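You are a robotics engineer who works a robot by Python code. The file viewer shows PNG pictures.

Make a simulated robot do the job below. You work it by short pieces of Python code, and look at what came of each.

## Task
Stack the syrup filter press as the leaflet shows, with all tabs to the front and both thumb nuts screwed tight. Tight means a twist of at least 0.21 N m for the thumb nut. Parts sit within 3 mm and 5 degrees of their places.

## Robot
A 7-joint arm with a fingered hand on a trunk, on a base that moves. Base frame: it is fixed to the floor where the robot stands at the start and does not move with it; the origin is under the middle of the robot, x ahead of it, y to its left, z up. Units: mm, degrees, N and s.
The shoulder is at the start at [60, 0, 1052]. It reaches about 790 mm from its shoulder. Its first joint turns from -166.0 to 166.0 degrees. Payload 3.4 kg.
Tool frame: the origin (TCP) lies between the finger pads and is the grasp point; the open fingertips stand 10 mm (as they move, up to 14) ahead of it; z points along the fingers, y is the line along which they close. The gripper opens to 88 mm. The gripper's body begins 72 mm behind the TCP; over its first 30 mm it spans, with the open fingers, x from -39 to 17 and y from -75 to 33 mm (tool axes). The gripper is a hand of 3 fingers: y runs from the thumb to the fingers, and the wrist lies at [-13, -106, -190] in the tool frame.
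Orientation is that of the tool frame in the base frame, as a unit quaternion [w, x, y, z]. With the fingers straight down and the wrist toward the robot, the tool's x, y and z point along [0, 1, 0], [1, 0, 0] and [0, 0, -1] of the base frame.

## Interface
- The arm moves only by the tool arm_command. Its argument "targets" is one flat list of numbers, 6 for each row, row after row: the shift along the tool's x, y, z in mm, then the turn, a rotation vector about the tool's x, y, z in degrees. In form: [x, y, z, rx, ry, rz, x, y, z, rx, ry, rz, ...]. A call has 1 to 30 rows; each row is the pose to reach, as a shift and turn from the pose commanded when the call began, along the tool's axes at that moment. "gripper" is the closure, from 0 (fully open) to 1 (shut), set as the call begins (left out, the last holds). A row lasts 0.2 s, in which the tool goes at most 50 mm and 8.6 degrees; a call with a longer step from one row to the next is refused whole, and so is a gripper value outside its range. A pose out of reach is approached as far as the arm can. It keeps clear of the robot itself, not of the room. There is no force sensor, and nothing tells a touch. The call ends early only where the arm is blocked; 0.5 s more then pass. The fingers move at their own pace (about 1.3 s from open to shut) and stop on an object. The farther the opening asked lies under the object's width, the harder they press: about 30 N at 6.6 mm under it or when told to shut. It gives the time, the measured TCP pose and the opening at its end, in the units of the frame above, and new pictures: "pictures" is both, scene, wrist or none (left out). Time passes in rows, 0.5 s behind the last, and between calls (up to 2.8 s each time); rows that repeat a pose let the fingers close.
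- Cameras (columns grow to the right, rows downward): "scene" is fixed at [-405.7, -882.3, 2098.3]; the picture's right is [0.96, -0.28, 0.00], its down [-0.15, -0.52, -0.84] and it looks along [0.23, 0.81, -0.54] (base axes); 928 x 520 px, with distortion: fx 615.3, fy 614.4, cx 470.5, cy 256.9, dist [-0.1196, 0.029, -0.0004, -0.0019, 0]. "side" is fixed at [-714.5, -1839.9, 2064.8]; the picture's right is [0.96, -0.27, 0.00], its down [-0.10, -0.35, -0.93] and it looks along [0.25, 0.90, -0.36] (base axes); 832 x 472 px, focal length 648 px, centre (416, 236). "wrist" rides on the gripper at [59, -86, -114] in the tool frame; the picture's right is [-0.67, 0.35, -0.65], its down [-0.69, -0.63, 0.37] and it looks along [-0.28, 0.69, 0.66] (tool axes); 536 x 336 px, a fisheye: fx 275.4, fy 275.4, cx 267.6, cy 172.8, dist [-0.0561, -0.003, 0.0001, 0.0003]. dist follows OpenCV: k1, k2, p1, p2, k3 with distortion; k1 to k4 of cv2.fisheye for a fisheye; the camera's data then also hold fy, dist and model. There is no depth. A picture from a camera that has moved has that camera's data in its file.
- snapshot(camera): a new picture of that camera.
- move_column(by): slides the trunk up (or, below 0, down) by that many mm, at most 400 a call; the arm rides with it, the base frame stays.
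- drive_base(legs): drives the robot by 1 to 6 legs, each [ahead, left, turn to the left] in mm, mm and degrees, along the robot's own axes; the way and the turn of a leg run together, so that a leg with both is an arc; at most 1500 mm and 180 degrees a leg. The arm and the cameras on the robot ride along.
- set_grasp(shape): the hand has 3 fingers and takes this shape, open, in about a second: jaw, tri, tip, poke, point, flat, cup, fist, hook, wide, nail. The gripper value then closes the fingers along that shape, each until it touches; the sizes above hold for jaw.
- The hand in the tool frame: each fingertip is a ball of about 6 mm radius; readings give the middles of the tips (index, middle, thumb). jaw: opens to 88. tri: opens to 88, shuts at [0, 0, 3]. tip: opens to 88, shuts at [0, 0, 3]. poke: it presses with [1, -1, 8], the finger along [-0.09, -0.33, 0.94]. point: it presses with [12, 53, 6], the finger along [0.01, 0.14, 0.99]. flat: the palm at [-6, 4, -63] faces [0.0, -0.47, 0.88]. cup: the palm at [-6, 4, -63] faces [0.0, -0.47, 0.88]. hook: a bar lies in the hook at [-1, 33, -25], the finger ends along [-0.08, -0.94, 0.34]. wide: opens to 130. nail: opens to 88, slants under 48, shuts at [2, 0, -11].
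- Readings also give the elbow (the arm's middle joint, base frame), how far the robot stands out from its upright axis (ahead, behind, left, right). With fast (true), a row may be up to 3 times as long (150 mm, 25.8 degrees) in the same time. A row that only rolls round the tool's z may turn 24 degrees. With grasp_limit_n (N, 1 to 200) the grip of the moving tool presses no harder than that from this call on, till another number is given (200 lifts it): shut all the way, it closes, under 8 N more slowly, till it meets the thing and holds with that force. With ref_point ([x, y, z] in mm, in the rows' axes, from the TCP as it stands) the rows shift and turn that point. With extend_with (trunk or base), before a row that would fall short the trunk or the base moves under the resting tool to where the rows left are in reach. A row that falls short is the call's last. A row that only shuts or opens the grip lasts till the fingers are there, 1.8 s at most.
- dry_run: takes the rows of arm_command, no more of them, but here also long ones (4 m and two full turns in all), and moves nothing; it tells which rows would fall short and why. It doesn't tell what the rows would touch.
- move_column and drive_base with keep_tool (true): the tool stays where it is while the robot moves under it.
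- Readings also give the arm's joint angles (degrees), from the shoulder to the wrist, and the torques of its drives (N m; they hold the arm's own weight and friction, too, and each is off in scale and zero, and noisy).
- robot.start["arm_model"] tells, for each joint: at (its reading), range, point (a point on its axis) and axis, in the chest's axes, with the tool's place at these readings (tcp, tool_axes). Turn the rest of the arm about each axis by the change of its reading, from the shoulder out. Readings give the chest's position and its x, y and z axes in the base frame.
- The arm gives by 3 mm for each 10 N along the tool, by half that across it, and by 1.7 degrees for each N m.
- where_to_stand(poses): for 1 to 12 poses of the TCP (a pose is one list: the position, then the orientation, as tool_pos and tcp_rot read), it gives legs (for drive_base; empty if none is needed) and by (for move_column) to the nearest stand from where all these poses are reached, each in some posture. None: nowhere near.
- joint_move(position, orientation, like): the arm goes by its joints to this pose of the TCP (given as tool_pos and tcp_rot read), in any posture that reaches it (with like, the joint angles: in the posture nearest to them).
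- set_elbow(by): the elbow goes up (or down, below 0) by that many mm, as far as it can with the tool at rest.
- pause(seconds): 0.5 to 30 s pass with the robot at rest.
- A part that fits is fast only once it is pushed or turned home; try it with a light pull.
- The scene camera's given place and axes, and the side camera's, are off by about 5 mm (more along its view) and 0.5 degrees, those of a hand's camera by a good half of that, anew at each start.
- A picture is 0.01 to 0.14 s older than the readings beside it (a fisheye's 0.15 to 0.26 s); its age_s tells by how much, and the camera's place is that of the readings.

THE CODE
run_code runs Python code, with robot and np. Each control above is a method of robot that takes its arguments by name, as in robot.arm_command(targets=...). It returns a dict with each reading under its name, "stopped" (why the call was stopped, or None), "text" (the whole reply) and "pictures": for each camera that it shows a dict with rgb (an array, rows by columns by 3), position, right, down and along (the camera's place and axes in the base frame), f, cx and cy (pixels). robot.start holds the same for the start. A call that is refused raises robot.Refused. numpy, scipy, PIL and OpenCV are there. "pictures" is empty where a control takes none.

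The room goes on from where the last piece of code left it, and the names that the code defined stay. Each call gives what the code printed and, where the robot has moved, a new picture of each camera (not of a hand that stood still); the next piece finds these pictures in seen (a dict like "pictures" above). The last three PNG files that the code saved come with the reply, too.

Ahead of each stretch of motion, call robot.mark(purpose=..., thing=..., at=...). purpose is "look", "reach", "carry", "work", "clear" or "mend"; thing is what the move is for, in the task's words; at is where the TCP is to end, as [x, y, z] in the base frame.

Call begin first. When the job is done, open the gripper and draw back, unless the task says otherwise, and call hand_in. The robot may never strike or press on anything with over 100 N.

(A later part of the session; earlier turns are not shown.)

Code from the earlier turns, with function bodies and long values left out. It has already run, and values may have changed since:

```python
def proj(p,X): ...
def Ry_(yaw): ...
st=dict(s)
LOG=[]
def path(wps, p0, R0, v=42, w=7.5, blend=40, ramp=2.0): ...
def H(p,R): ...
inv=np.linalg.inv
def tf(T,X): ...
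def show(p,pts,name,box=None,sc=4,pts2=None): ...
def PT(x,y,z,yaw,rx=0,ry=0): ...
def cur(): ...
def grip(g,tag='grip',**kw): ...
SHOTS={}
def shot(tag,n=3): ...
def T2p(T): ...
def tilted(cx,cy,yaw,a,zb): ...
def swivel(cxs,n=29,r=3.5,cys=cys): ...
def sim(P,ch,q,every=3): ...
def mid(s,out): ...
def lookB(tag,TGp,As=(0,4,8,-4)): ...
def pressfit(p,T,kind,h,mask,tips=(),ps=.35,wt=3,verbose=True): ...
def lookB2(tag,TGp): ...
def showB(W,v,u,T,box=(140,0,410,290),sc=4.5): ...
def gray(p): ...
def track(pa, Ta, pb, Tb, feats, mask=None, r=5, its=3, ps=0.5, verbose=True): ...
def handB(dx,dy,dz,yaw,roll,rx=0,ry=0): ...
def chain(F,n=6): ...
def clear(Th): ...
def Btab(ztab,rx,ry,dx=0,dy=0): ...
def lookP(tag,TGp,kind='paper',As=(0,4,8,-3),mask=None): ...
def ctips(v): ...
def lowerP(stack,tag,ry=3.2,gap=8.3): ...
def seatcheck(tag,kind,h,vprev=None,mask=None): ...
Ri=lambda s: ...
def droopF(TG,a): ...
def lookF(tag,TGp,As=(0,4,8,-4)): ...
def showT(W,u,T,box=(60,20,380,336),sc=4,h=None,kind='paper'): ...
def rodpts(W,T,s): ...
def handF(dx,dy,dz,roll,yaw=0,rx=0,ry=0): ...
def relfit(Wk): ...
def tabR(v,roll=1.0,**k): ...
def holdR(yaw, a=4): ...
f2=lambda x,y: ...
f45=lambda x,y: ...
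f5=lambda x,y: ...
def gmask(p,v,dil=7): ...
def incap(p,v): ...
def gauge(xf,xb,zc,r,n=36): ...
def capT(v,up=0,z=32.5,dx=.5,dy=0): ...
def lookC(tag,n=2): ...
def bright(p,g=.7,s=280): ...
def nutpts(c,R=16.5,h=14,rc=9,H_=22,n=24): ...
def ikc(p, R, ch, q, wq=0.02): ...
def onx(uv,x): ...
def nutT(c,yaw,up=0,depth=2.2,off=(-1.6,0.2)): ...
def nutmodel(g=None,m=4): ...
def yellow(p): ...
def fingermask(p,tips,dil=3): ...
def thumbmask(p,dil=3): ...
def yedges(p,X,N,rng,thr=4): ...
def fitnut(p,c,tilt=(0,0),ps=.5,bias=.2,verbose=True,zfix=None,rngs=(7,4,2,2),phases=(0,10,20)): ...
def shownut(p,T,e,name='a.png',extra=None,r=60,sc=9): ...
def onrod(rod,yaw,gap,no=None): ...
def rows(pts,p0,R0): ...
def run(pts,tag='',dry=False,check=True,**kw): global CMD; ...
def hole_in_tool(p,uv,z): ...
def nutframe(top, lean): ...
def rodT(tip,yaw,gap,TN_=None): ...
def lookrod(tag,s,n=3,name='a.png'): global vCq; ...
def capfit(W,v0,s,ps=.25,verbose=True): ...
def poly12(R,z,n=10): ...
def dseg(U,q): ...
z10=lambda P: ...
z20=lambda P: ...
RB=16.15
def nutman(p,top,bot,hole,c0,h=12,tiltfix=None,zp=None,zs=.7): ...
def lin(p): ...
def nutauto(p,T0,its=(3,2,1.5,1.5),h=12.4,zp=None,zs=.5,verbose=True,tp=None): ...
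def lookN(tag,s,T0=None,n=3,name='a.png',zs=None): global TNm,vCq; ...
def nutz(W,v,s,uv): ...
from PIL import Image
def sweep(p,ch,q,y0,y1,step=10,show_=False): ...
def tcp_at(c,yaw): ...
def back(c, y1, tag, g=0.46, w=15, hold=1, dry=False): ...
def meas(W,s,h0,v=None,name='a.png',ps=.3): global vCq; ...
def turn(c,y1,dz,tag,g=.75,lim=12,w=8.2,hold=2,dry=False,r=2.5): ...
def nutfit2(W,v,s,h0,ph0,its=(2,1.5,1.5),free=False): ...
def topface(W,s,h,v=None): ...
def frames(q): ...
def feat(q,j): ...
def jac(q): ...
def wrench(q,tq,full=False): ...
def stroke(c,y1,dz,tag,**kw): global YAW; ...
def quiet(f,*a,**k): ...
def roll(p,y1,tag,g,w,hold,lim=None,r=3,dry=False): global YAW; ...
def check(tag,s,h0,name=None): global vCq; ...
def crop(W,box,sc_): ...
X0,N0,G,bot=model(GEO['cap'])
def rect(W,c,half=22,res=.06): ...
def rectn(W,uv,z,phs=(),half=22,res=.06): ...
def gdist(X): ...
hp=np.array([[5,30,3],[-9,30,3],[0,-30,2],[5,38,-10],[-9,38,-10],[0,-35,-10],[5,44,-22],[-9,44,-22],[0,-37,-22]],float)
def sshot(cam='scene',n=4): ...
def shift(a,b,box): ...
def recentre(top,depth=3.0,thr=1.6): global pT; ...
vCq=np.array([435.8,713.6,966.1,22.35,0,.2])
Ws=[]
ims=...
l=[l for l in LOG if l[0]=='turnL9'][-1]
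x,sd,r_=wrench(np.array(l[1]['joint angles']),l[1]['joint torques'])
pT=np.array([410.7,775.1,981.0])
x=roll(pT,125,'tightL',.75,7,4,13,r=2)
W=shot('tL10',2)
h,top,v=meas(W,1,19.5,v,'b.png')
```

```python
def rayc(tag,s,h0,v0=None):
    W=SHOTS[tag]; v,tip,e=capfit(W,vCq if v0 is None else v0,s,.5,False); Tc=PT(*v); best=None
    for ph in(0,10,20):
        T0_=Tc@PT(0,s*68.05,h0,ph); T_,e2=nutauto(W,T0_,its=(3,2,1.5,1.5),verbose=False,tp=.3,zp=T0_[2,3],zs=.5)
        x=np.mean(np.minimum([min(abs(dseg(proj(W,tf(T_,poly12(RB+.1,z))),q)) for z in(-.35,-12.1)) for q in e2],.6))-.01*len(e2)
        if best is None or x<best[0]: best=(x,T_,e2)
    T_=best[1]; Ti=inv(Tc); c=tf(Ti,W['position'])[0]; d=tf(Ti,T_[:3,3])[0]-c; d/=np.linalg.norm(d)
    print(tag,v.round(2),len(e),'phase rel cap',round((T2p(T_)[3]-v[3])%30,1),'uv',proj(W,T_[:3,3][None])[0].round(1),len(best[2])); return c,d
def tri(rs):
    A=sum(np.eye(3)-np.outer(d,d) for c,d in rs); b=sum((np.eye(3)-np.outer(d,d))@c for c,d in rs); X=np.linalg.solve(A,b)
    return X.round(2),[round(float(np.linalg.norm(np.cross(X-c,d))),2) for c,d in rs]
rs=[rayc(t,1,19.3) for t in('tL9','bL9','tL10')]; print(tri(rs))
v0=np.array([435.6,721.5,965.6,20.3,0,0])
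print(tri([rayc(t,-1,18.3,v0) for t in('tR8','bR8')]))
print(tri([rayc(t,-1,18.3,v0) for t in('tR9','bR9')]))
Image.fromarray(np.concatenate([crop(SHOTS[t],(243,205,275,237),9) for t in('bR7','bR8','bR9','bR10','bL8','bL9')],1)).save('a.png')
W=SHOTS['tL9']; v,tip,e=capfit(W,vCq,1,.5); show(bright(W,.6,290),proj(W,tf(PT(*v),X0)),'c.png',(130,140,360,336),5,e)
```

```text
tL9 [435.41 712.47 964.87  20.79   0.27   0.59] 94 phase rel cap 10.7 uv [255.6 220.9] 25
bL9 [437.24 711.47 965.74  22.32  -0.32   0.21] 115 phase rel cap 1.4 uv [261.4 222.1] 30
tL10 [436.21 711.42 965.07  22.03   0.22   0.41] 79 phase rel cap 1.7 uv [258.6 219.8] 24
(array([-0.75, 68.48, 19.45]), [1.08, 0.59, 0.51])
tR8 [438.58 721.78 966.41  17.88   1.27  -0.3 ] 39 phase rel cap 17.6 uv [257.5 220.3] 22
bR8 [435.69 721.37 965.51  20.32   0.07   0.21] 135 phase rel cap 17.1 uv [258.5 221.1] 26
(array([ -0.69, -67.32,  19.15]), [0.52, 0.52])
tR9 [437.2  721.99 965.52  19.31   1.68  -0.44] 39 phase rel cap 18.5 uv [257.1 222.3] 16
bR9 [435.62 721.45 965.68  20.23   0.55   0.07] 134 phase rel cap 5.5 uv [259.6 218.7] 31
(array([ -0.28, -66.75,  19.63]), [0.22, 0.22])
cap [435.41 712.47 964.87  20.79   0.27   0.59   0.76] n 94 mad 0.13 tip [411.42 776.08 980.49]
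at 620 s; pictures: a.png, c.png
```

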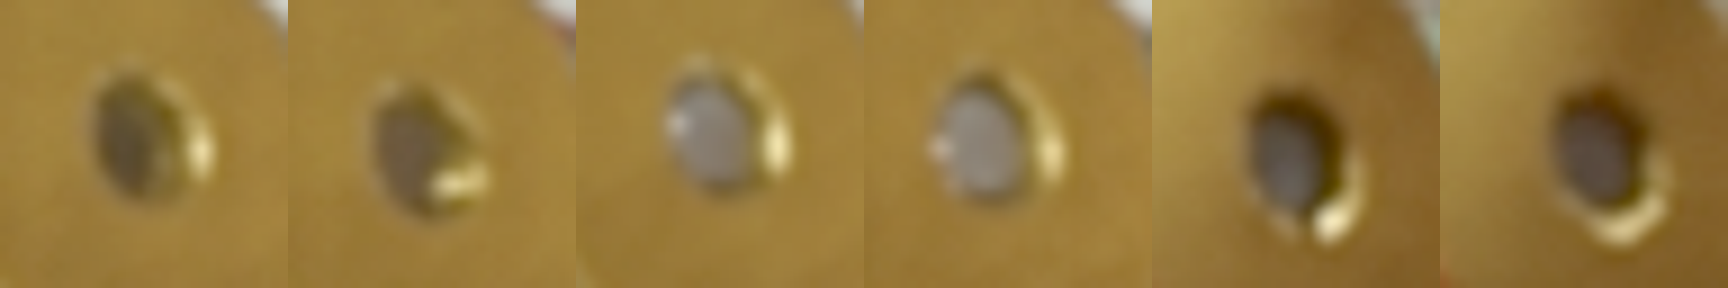

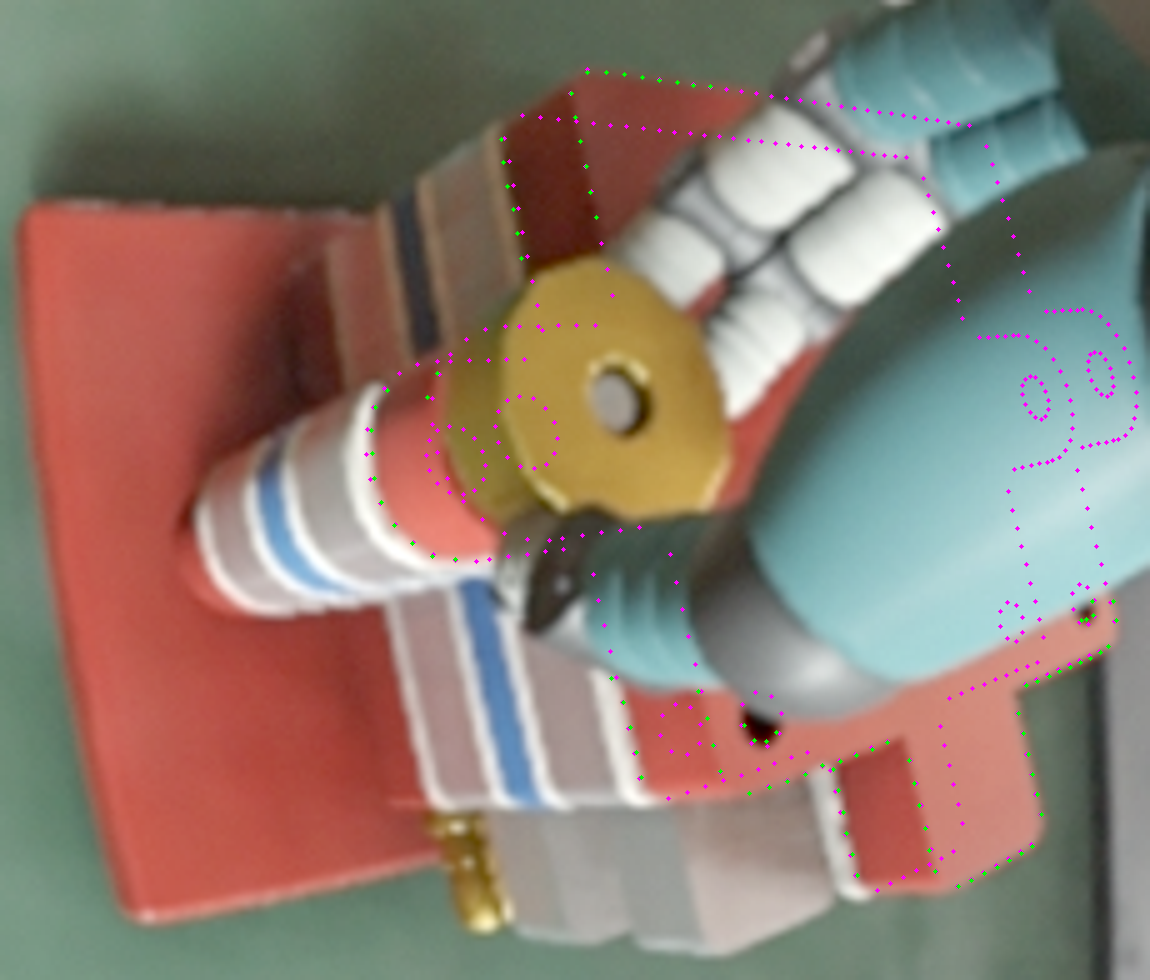

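```python
x=roll(pT,107,'tightL2',.80,7,2,20,r=1); print(st['fingertips'],st['joint torques'])
W=shot('tL11',2); rayc('tL11',1,19.4)
x=roll(pT,90,'tightL3',.80,7,0,20,r=1); print(st['fingertips'],st['joint torques'])
W=shot('tL12',2); rayc('tL12',1,19.4)
ims=[]
for t in('tL9','bL9','tL10','tL11','tL12'):
    W=SHOTS[t]; v,tip,e=capfit(W,vCq,1,.5,False); ims.append(rect(W,tf(PT(*v),[-.5,68.4,19.5])[0],20,.11))
Image.fromarray(np.concatenate(ims,1)).save('a.png')
```

```text
tightL2 t 621.2 dev [-1.   0.2  0.9 -0.1  0.1  0.2] w 21.6 F [ 2.3  2.  -0.5] Mz -0.37 J7 0.25 q [ 16.  32.  51.  93.  14.  58. -86.]
[[5.5, 16.6, 3.3], [-8.8, 16.6, 3.1], [-4.5, -17.7, 1.3]] [0.16, -7.01, 3.31, -5.74, 0.76, -0.87, 0.25]
tL11 [437.41 711.05 964.88  21.76   0.25  -0.02] 53 phase rel cap 29.6 uv [259.2 222.3] 29
tightL3 t 622.6 dev [-0.9  0.6  0.7  0.1  0.2  0.9] w 21.6 F [ 2.1 -1.5 -1.4] Mz -0.63 J7 0.44 q [ 19.  25.  50. 102.  20.  47. -77.]
[[7.6, 16.9, 2.8], [-8.1, 18.8, 3.7], [-9.1, -17.3, 1.0]] [1.36, -6.27, 0.82, -5.61, 0.2, -0.79, 0.44]
tL12 [436.61 710.37 965.    21.32   0.47   0.04] 56 phase rel cap 0.9 uv [259.2 222.3] 26
at 623 s; pictures: scene, wrist, side, a.png
```

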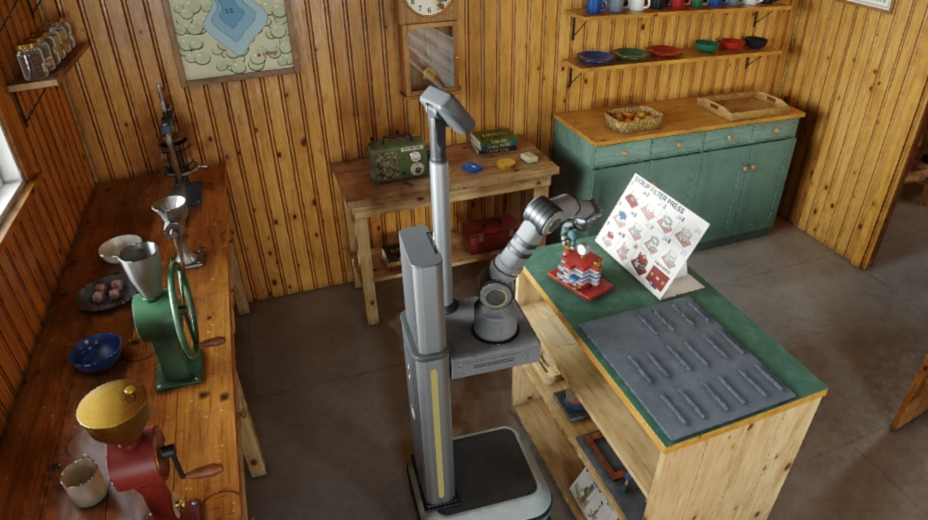

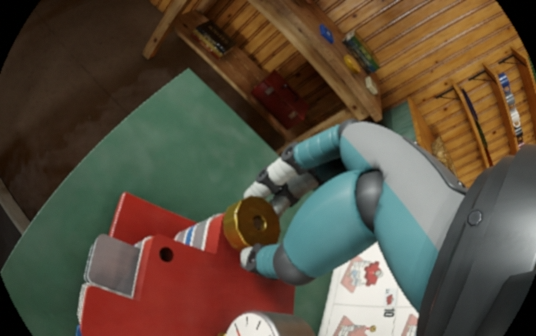

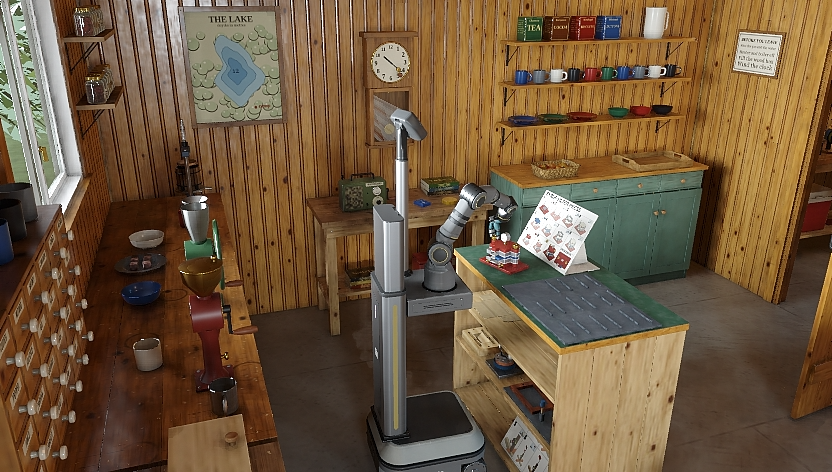

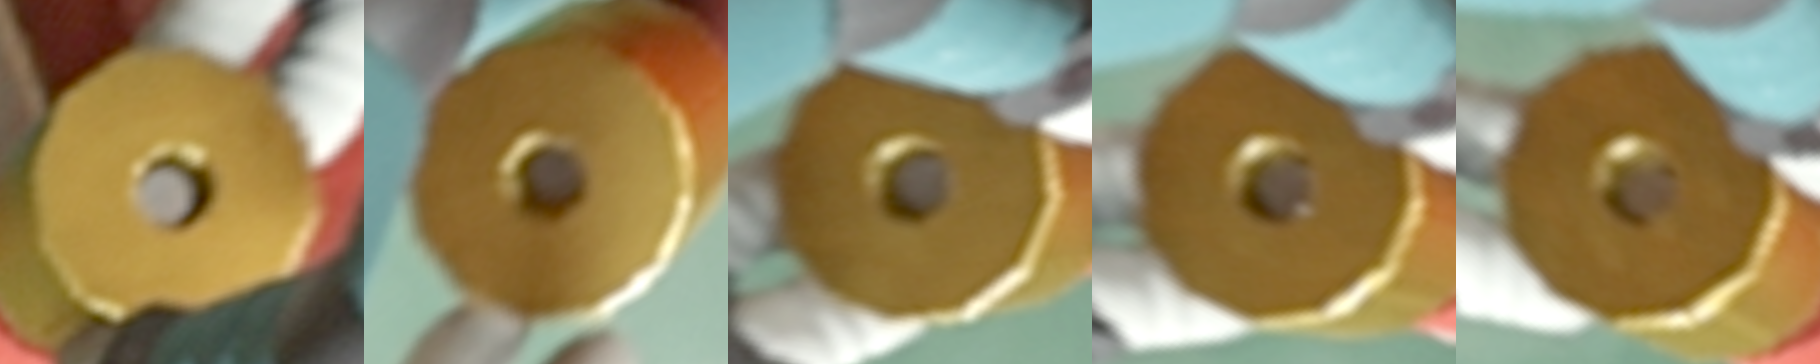

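```python
vCq=np.array([436.0,711.0,965.4,21.8,0,0.1]); Tc=PT(*vCq)
pRT=np.array([460.4,648.5,981.2])
robot.mark(purpose='reach',thing='thumb nut',at=[float(x) for x in pRT])
p0_=cur()[0]
wps=[(p0_+[-1,2,38],Ry_(90)),(p0_+[4,-10,68],Ry_(87)),(pRT+[-3,8,64],Ry_(70)),(pRT+[0,0,34],Ry_(66)),(pRT,Ry_(66))]
pts=[(p0_,Ry_(90))]*2+path(wps,*cur(),v=34,w=8,blend=20)
print([round(float((gdist(tf(H(p,R),hp))-7).min())) for p,R in pts])
run(pts,'toR',gripper=.46); YAW=66
hN,top=check('bR11',-1,19,'b.png'); rayc('bR11',-1,19)
Image.fromarray(np.concatenate([crop(SHOTS[t],(80,130,300,305),4) for t in('bR8','bR11')],1)).save('a.png')
```

```text
[8, 8, 10, 17, 25, 20, 24, 17, 23, 17, 14, 14]
toR | t 626.5 cmd [460.4 648.5 981.2] [66.  0.  0.] dev [-1.2  1.5  1.3  0.3 -0.2 -0.1] w 47.9 q [34.2, 15.6, 44.1, 109.4, 31.0, 43.1, -79.2] tq [-0.33, -4.72, 1.92, -4.94, 0.39, -0.09, -0.01] 
    nut top over cap 19.19 collar gap 1.19 miss 0.97 | uv [257.73 222.88] phase 0.3 top [462.68 647.45 981.77] in tool [-2.51 -0.03 -0.57] |  cap [436.7 710.4 962.7  22.4   0.1   0.1] 140
bR11 [436.72 710.39 962.66  22.4    0.09   0.13] 141 phase rel cap 8.0 uv [257.7 222.9] 28
at 626 s; pictures: scene, wrist, side, b.png, a.png
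```

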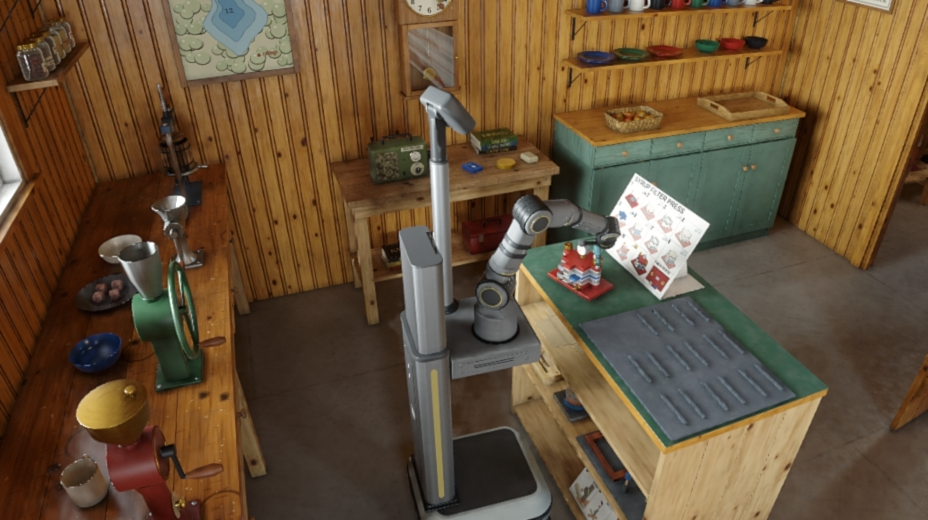

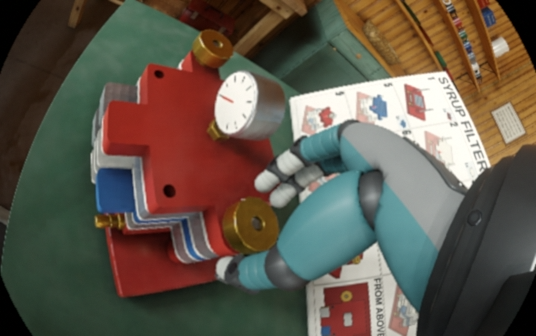

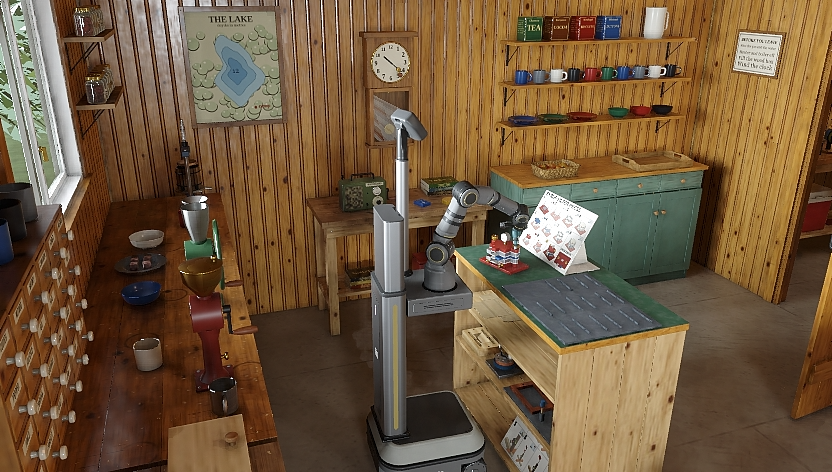

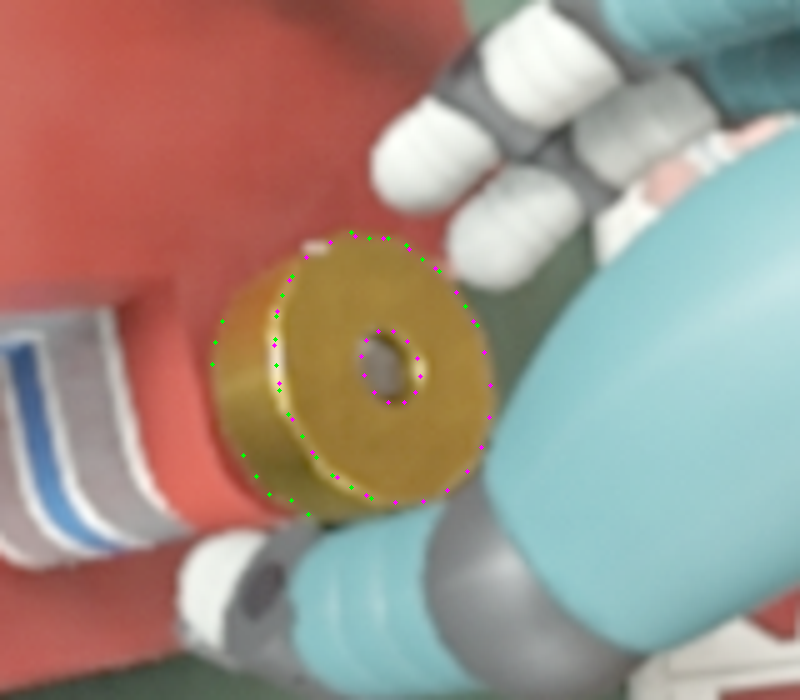

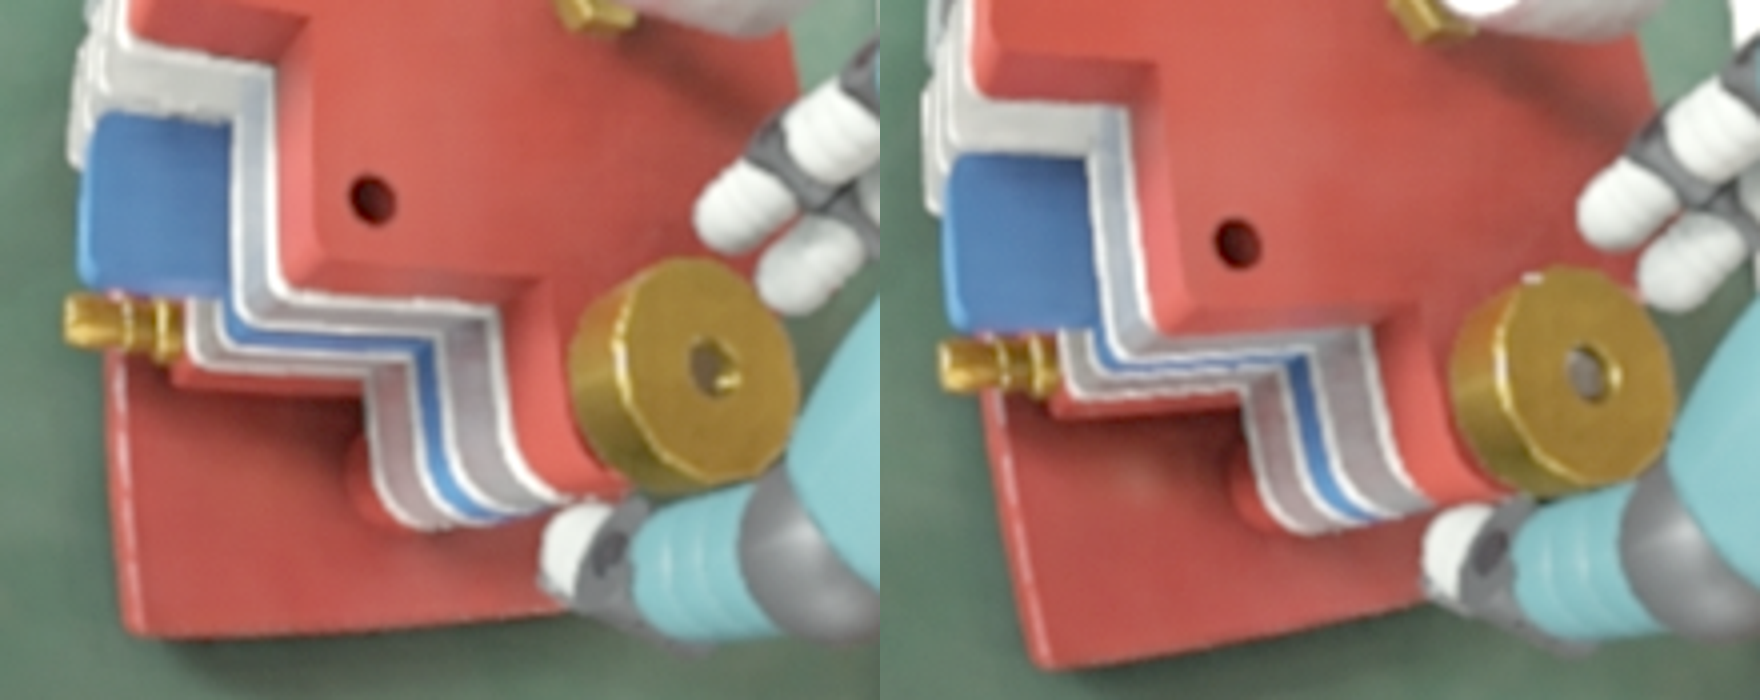

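```python
pT=np.array([462.2,647.7,979.0])
robot.mark(purpose='work',thing='thumb nut',at=[float(x) for x in pT])
x=roll(pT,44,'tightR1',.79,7,4,19,r=1); print(st['fingertips'],st['joint torques'])
W=shot('tR11',2); rayc('tR11',-1,19)
for k,y_ in enumerate((24,0)):
    if x[5]<-.42: break
    x=roll(pT,y_,f'tightR{k+2}',.79,7,0,19,r=1); print(st['fingertips'],st['joint torques'])
    W=shot(f'tR{12+k}',2); rayc(f'tR{12+k}',-1,19)
show(bright(W,.6,290),None,'a.png',(130,150,340,320),5)
```

```text
tightR1 t 628.5 dev [-0.8  1.9  0.7  0.2 -0.2  0.1] w 23.6 F [ 1.  -0.9 -1.2] Mz -0.17 J7 0.11 q [ 31.   8.  42. 117.  33.  30. -60.]
[[4.7, 17.7, 3.0], [-9.5, 17.2, 1.7], [-3.3, -17.3, 2.1]] [0.11, -4.66, -0.31, -5.32, 0.07, -0.51, 0.11]
tR11 [436.73 710.71 964.66  21.9    0.14   0.32] 143 phase rel cap 4.2 uv [259.2 218.8] 23
tightR2 t 629.7 dev [ 0.2 -0.4  0.9 -0.  -0.3  0.2] w 22.3 F [ 2.2  1.3 -0.8] Mz -0.3 J7 0.29 q [ 22.   3.  37. 122.  13.  20. -21.]
[[6.4, 17.5, 3.3], [-8.9, 14.7, 1.6], [-3.3, -17.3, 2.1]] [-0.26, -4.34, 0.09, -5.91, 0.26, -0.79, 0.29]
tR12 [435.82 711.48 964.87  21.99   0.38   0.14] 131 phase rel cap 24.0 uv [257.2 218.4] 22
tightR3 t 631.2 dev [-1.1  1.   0.1  0.2 -0.1  0.5] w 22.7 F [-0.5  1.8 -1.8] Mz -0.44 J7 0.41 q [ 10.   2.  33. 122. -34.  25.  49.]
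[[6.1, 18.1, 2.8], [-9.2, 15.8, 1.2], [-5.3, -16.7, 1.3]] [-0.41, -3.92, 0.87, -4.67, 0.29, -0.15, 0.41]
tR13 [436.89 712.13 964.6   21.73   0.21   0.01] 100 phase rel cap 14.1 uv [257.1 219. ] 22
at 631 s; pictures: scene, wrist, side, a.png
```

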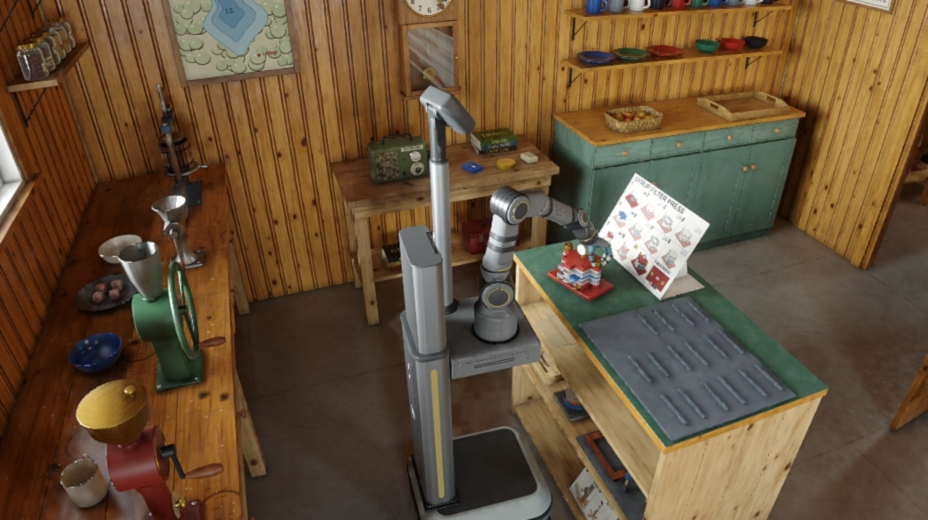

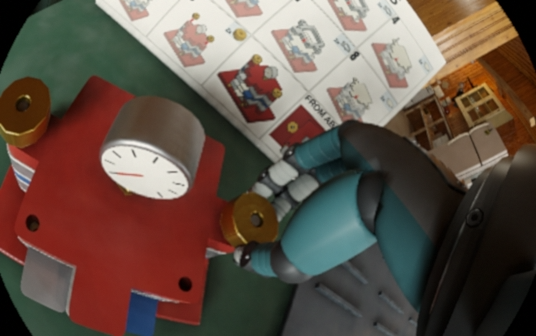

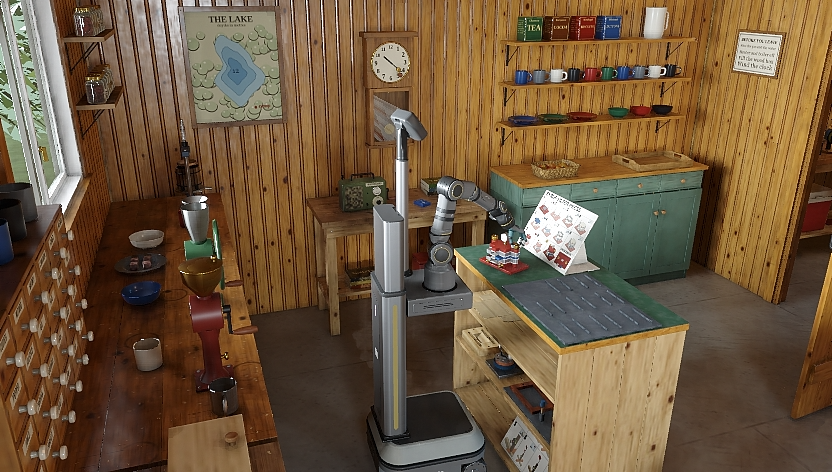

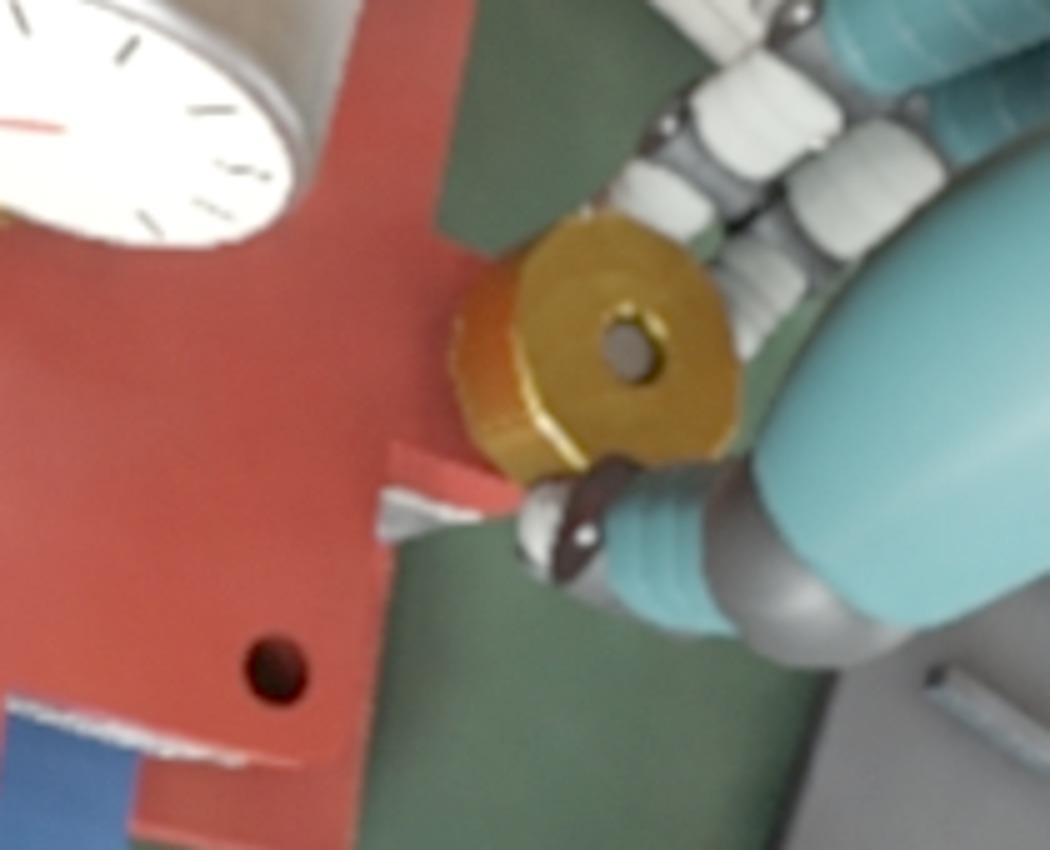

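```python
x=roll(pT,-16,'tightR4',.79,7,0,19,r=1); print(st['fingertips'],st['joint torques'])
W=shot('tR14',2); rayc('tR14',-1,19)
ims=[]
for t in('bR11','tR11','tR12','tR13','tR14'):
    W=SHOTS[t]; v,tip,e=capfit(W,vCq,-1,.5,False); ims.append(rect(W,tf(PT(*v),[-.5,-67.5,19.2])[0],20,.11))
Image.fromarray(np.concatenate(ims,1)).save('a.png')
```

```text
tightR4 t 632.4 dev [-1.7 -4.7  0.1  0.   0.  -0.3] w 21.3 F [ 5.   8.3 -1.1] Mz -0.38 J7 0.6 q [  5.   5.  33. 119. -48.  38.  77.]
[[3.6, 17.7, 2.9], [-8.8, 12.3, 0.6], [-1.8, -16.5, 1.8]] [-2.02, -4.33, 3.82, -8.11, 0.23, -1.83, 0.6]
tR14 [438.53 713.68 956.7   22.79  -2.63  -1.04] 71 phase rel cap 2.6 uv [250.7 213. ] 27
at 632 s; pictures: scene, wrist, side, a.png
```

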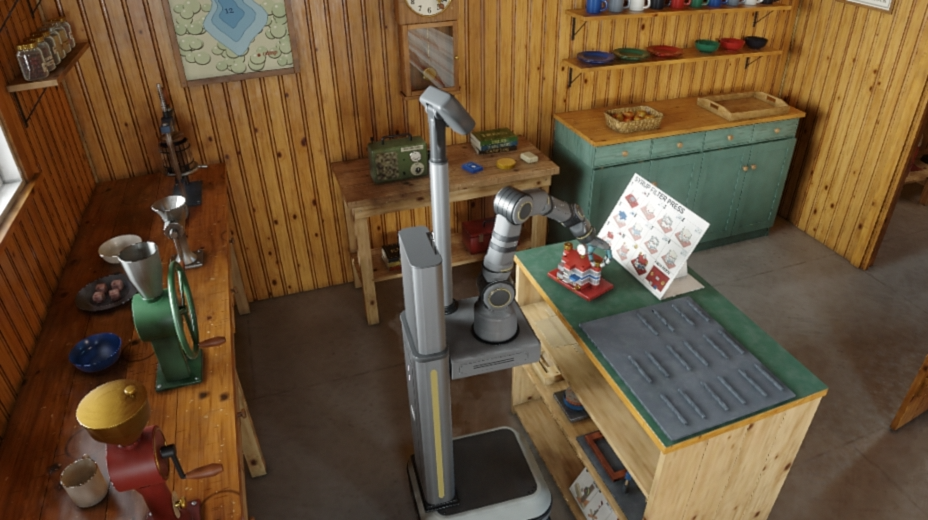

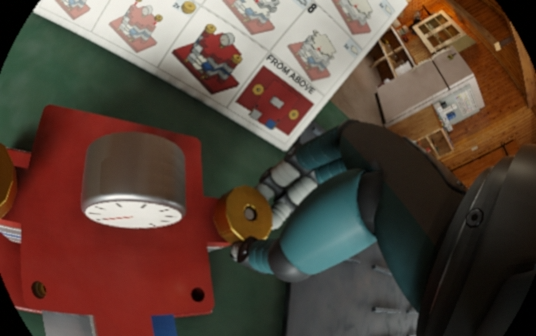

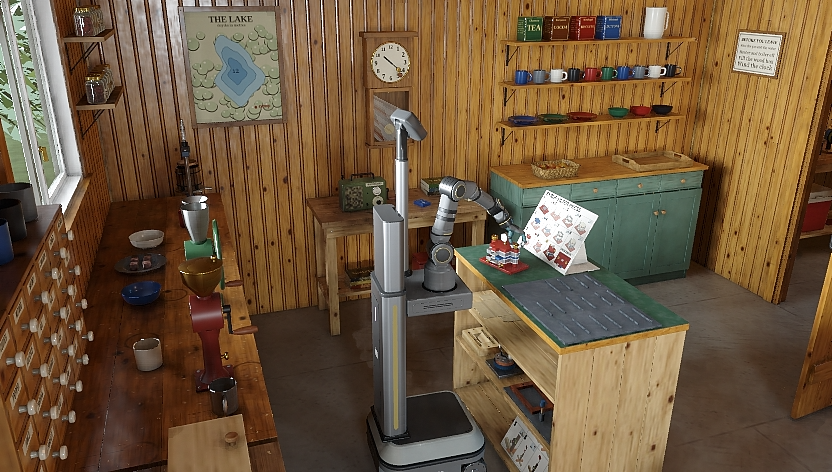

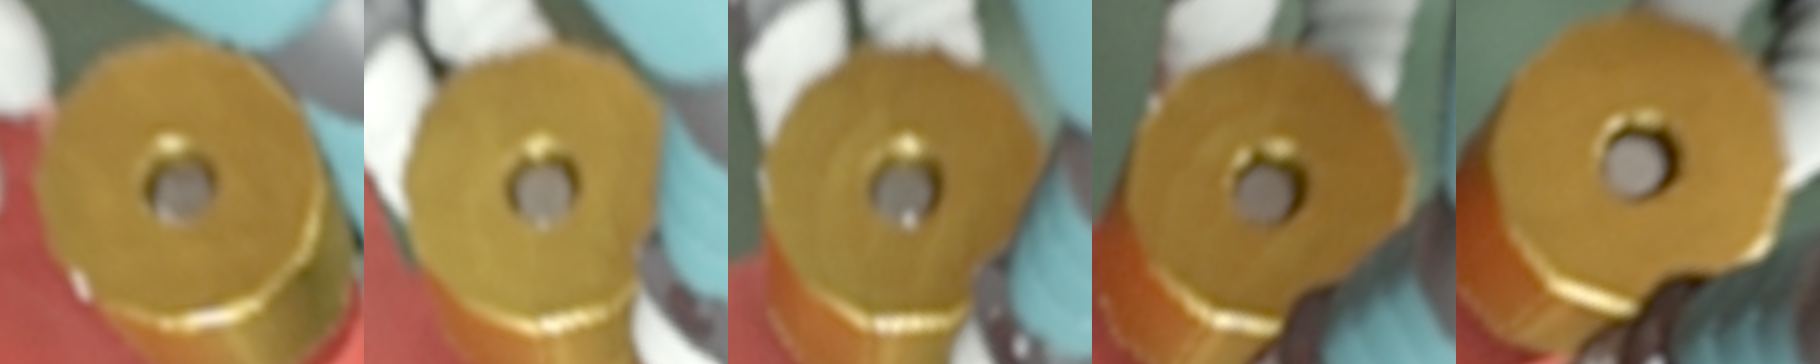

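```python
r=grip(.46,'relR'); print(wrench(np.array(st['joint angles']),st['joint torques'])[0].round(2))
vCq=np.array([436.9,712.1,964.6,21.7,0,0])
W=shot('bR15',3); rayc('bR15',-1,19)
v,tip,e=capfit(W,vCq,-1,.5); show(bright(W,.6,290),proj(W,tf(PT(*v),X0)),'c.png',(0,80,320,336),4,e)
ims=[]
for t in('bR11','tR13','tR14','bR15'):
    W=SHOTS[t]; v,tip,e=capfit(W,vCq+([0,5,0,0,0,0] if t=='tR14' else np.zeros(6)),-1,.1,False); print(t,v.round(1)); ims.append(rect(W,tf(PT(*v),[-.5,-67.5,19.2])[0],20,.09))
Image.fromarray(np.concatenate(ims,1)).save('a.png')
```

```text
relR | t 634.1 cmd [462.2 647.7 979. ] [-16.   0.   0.] dev [ 0.4 -0.8  0.9  0.1 -0.1 -0.3] w 47.1 q [5.1, 5.4, 33.2, 118.8, -48.3, 37.9, 77.7] tq [-0.02, -4.95, 0.76, -5.14, -0.26, -0.09, 0.0] 
[[4.6, 29.9, 2.9], [-8.0, 31.0, 2.9], [-0.4, -30.1, 2.6]]
[-0.08 -0.05 -0.33 -0.   -0.    0.03]
bR15 [435.89 712.59 965.31  22.65   0.26  -0.22] 109 phase rel cap 4.8 uv [256.8 219. ] 27
cap [435.89 712.59 965.31  22.65   0.26  -0.22   1.11] n 109 mad 0.11 tip [462.07 649.7  980.3 ]
bR11 [436.7 710.4 962.7  22.4   0.    0. ]
tR13 [436.9 712.1 964.6  21.7   0.2   0. ]
tR14 [438.1 717.2 965.1  22.4   0.3  -0.3]
bR15 [435.9 712.6 965.3  22.6   0.2  -0.2]
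at 634 s; pictures: scene, wrist, side, c.png, a.png
```

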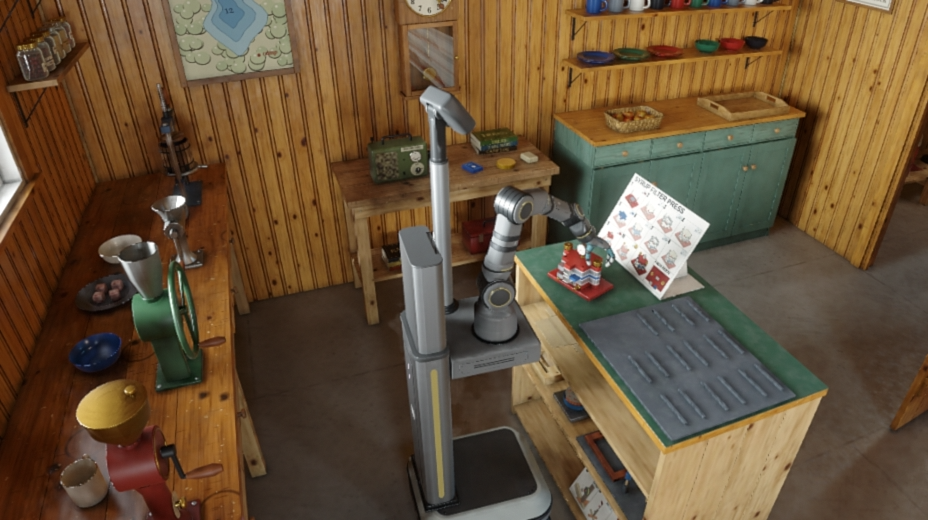

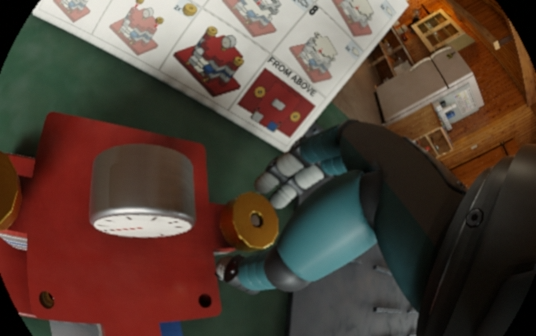

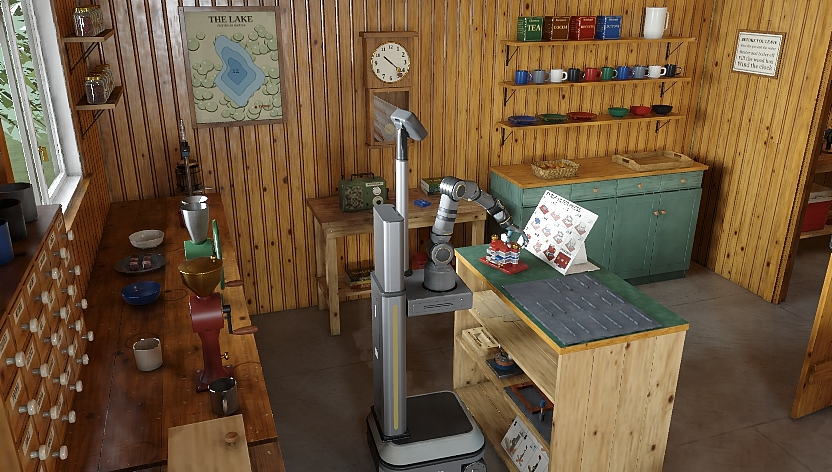

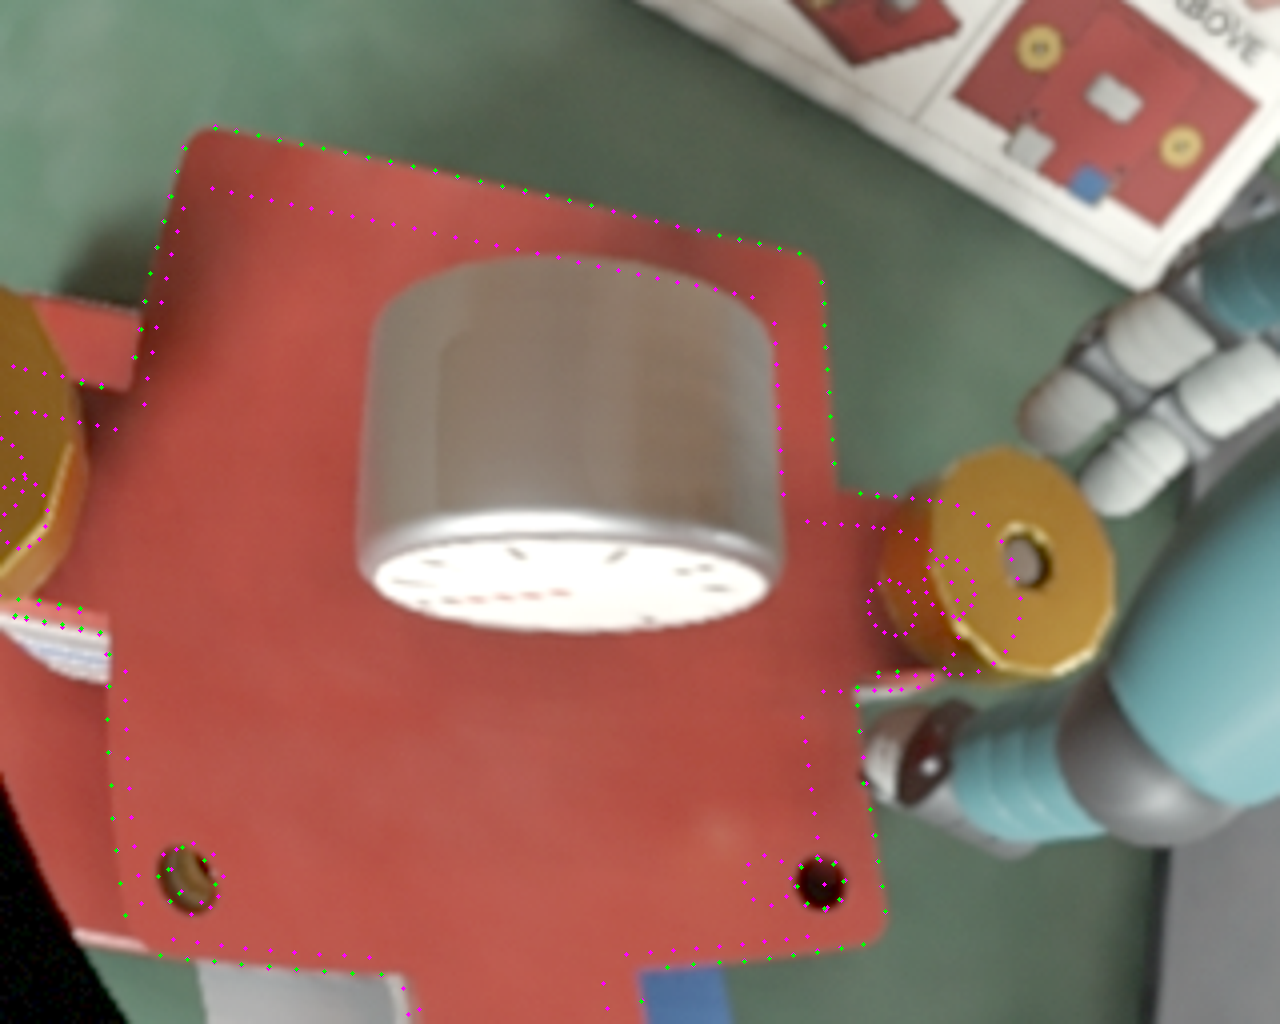

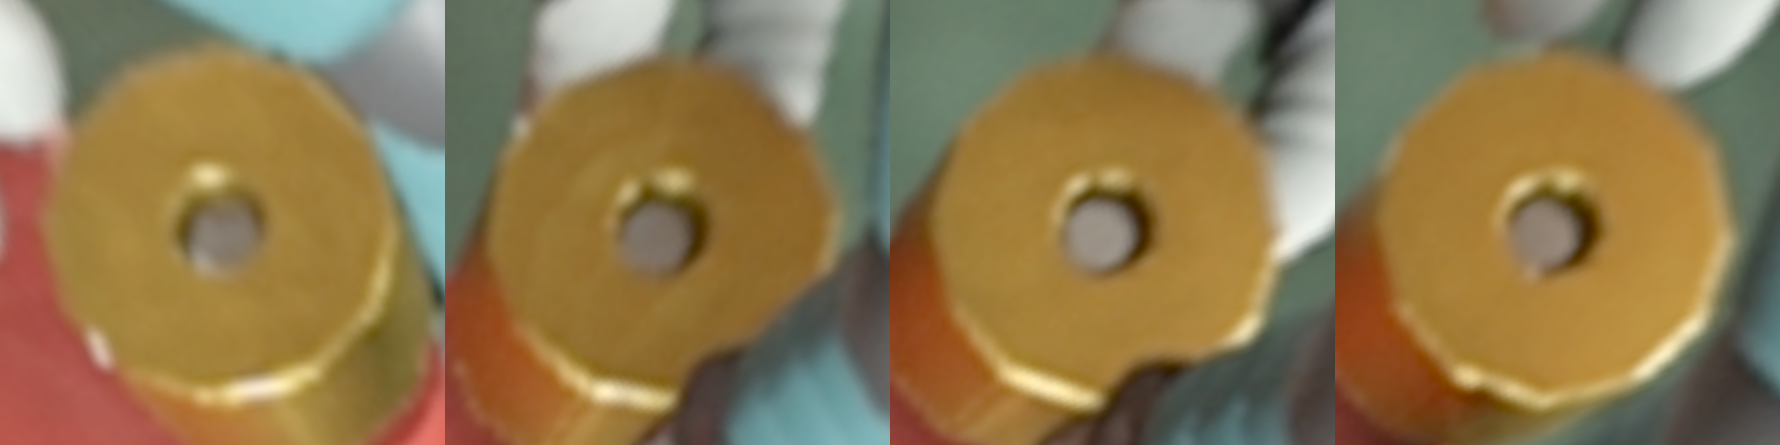

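```python
zt=965.3+19.2-979.0
a=hole_in_tool(SHOTS['bR15'],(256.8,219.0),-zt); b=hole_in_tool(SHOTS['tL12'],(259.2,222.3),-3.5); print(a.round(2),b.round(2))
pT=cur()[0]+Ry_(-16)@np.array([a[0]+1.6,(a[1]-.3)*.7,0])+[0,0,1.5]; print(pT)
x=roll(pT,-36,'tryR1',.79,7,4,19,r=1); print(st['fingertips'],st['joint torques'])
W=shot('tR16',2); rayc('tR16',-1,19)
if x[5]>-.4 and np.hypot(x[0],x[1])<6:
    x=roll(pT,-50,'tryR2',.79,7,0,19,r=1); print(st['fingertips'],st['joint torques'])
    W=shot('tR17',2); rayc('tR17',-1,19)
ims=[]
for t in('bR15','tR16','tR17'):
    if t not in SHOTS: continue
    W=SHOTS[t]; v,tip,e=capfit(W,vCq,-1,.1,False); ims.append(rect(W,tf(PT(*v),[-.5,-67.5,19.2])[0],20,.08))
Image.fromarray(np.concatenate(ims,1)).save('a.png')
```

```text
[ 2.35 -1.7  -5.5 ] [-0.85 -0.72 -3.5 ]
[461.94 651.88 980.5 ]
tryR1 t 636.4 dev [ 1.   1.1 -1.2  0.  -0.5  0.5] w 22.3 F [-2.7 -2.3 -0.8] Mz -0.31 J7 0.15 q [ -2.  12.  33. 111. -52.  56.  98.]
[[5.7, 15.1, 2.3], [-9.1, 18.6, 2.7], [-4.9, -16.5, 0.2]] [0.56, -5.33, -0.28, -3.96, -0.05, 0.96, 0.15]
tR16 [435.03 710.95 965.39  21.73   0.33   0.07] 72 phase rel cap 1.3 uv [265.3 226.3] 22
tryR2 t 637.5 dev [ 1.   0.6 -1.1  0.1 -0.1  0.2] w 21.9 F [-2.6 -1.4 -1.3] Mz -0.44 J7 0.28 q [ -6.  17.  32. 105. -51.  67. 109.]
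[[7.6, 14.7, 3.3], [-10.2, 17.9, 2.3], [-2.8, -16.1, 1.7]] [0.38, -5.97, 0.19, -3.9, 0.13, 0.87, 0.28]
tR17 [435.22 711.99 965.15  21.87   0.06  -0.09] 63 phase rel cap 22.8 uv [263.7 223.6] 14
at 637 s; pictures: scene, wrist, side, a.png
```

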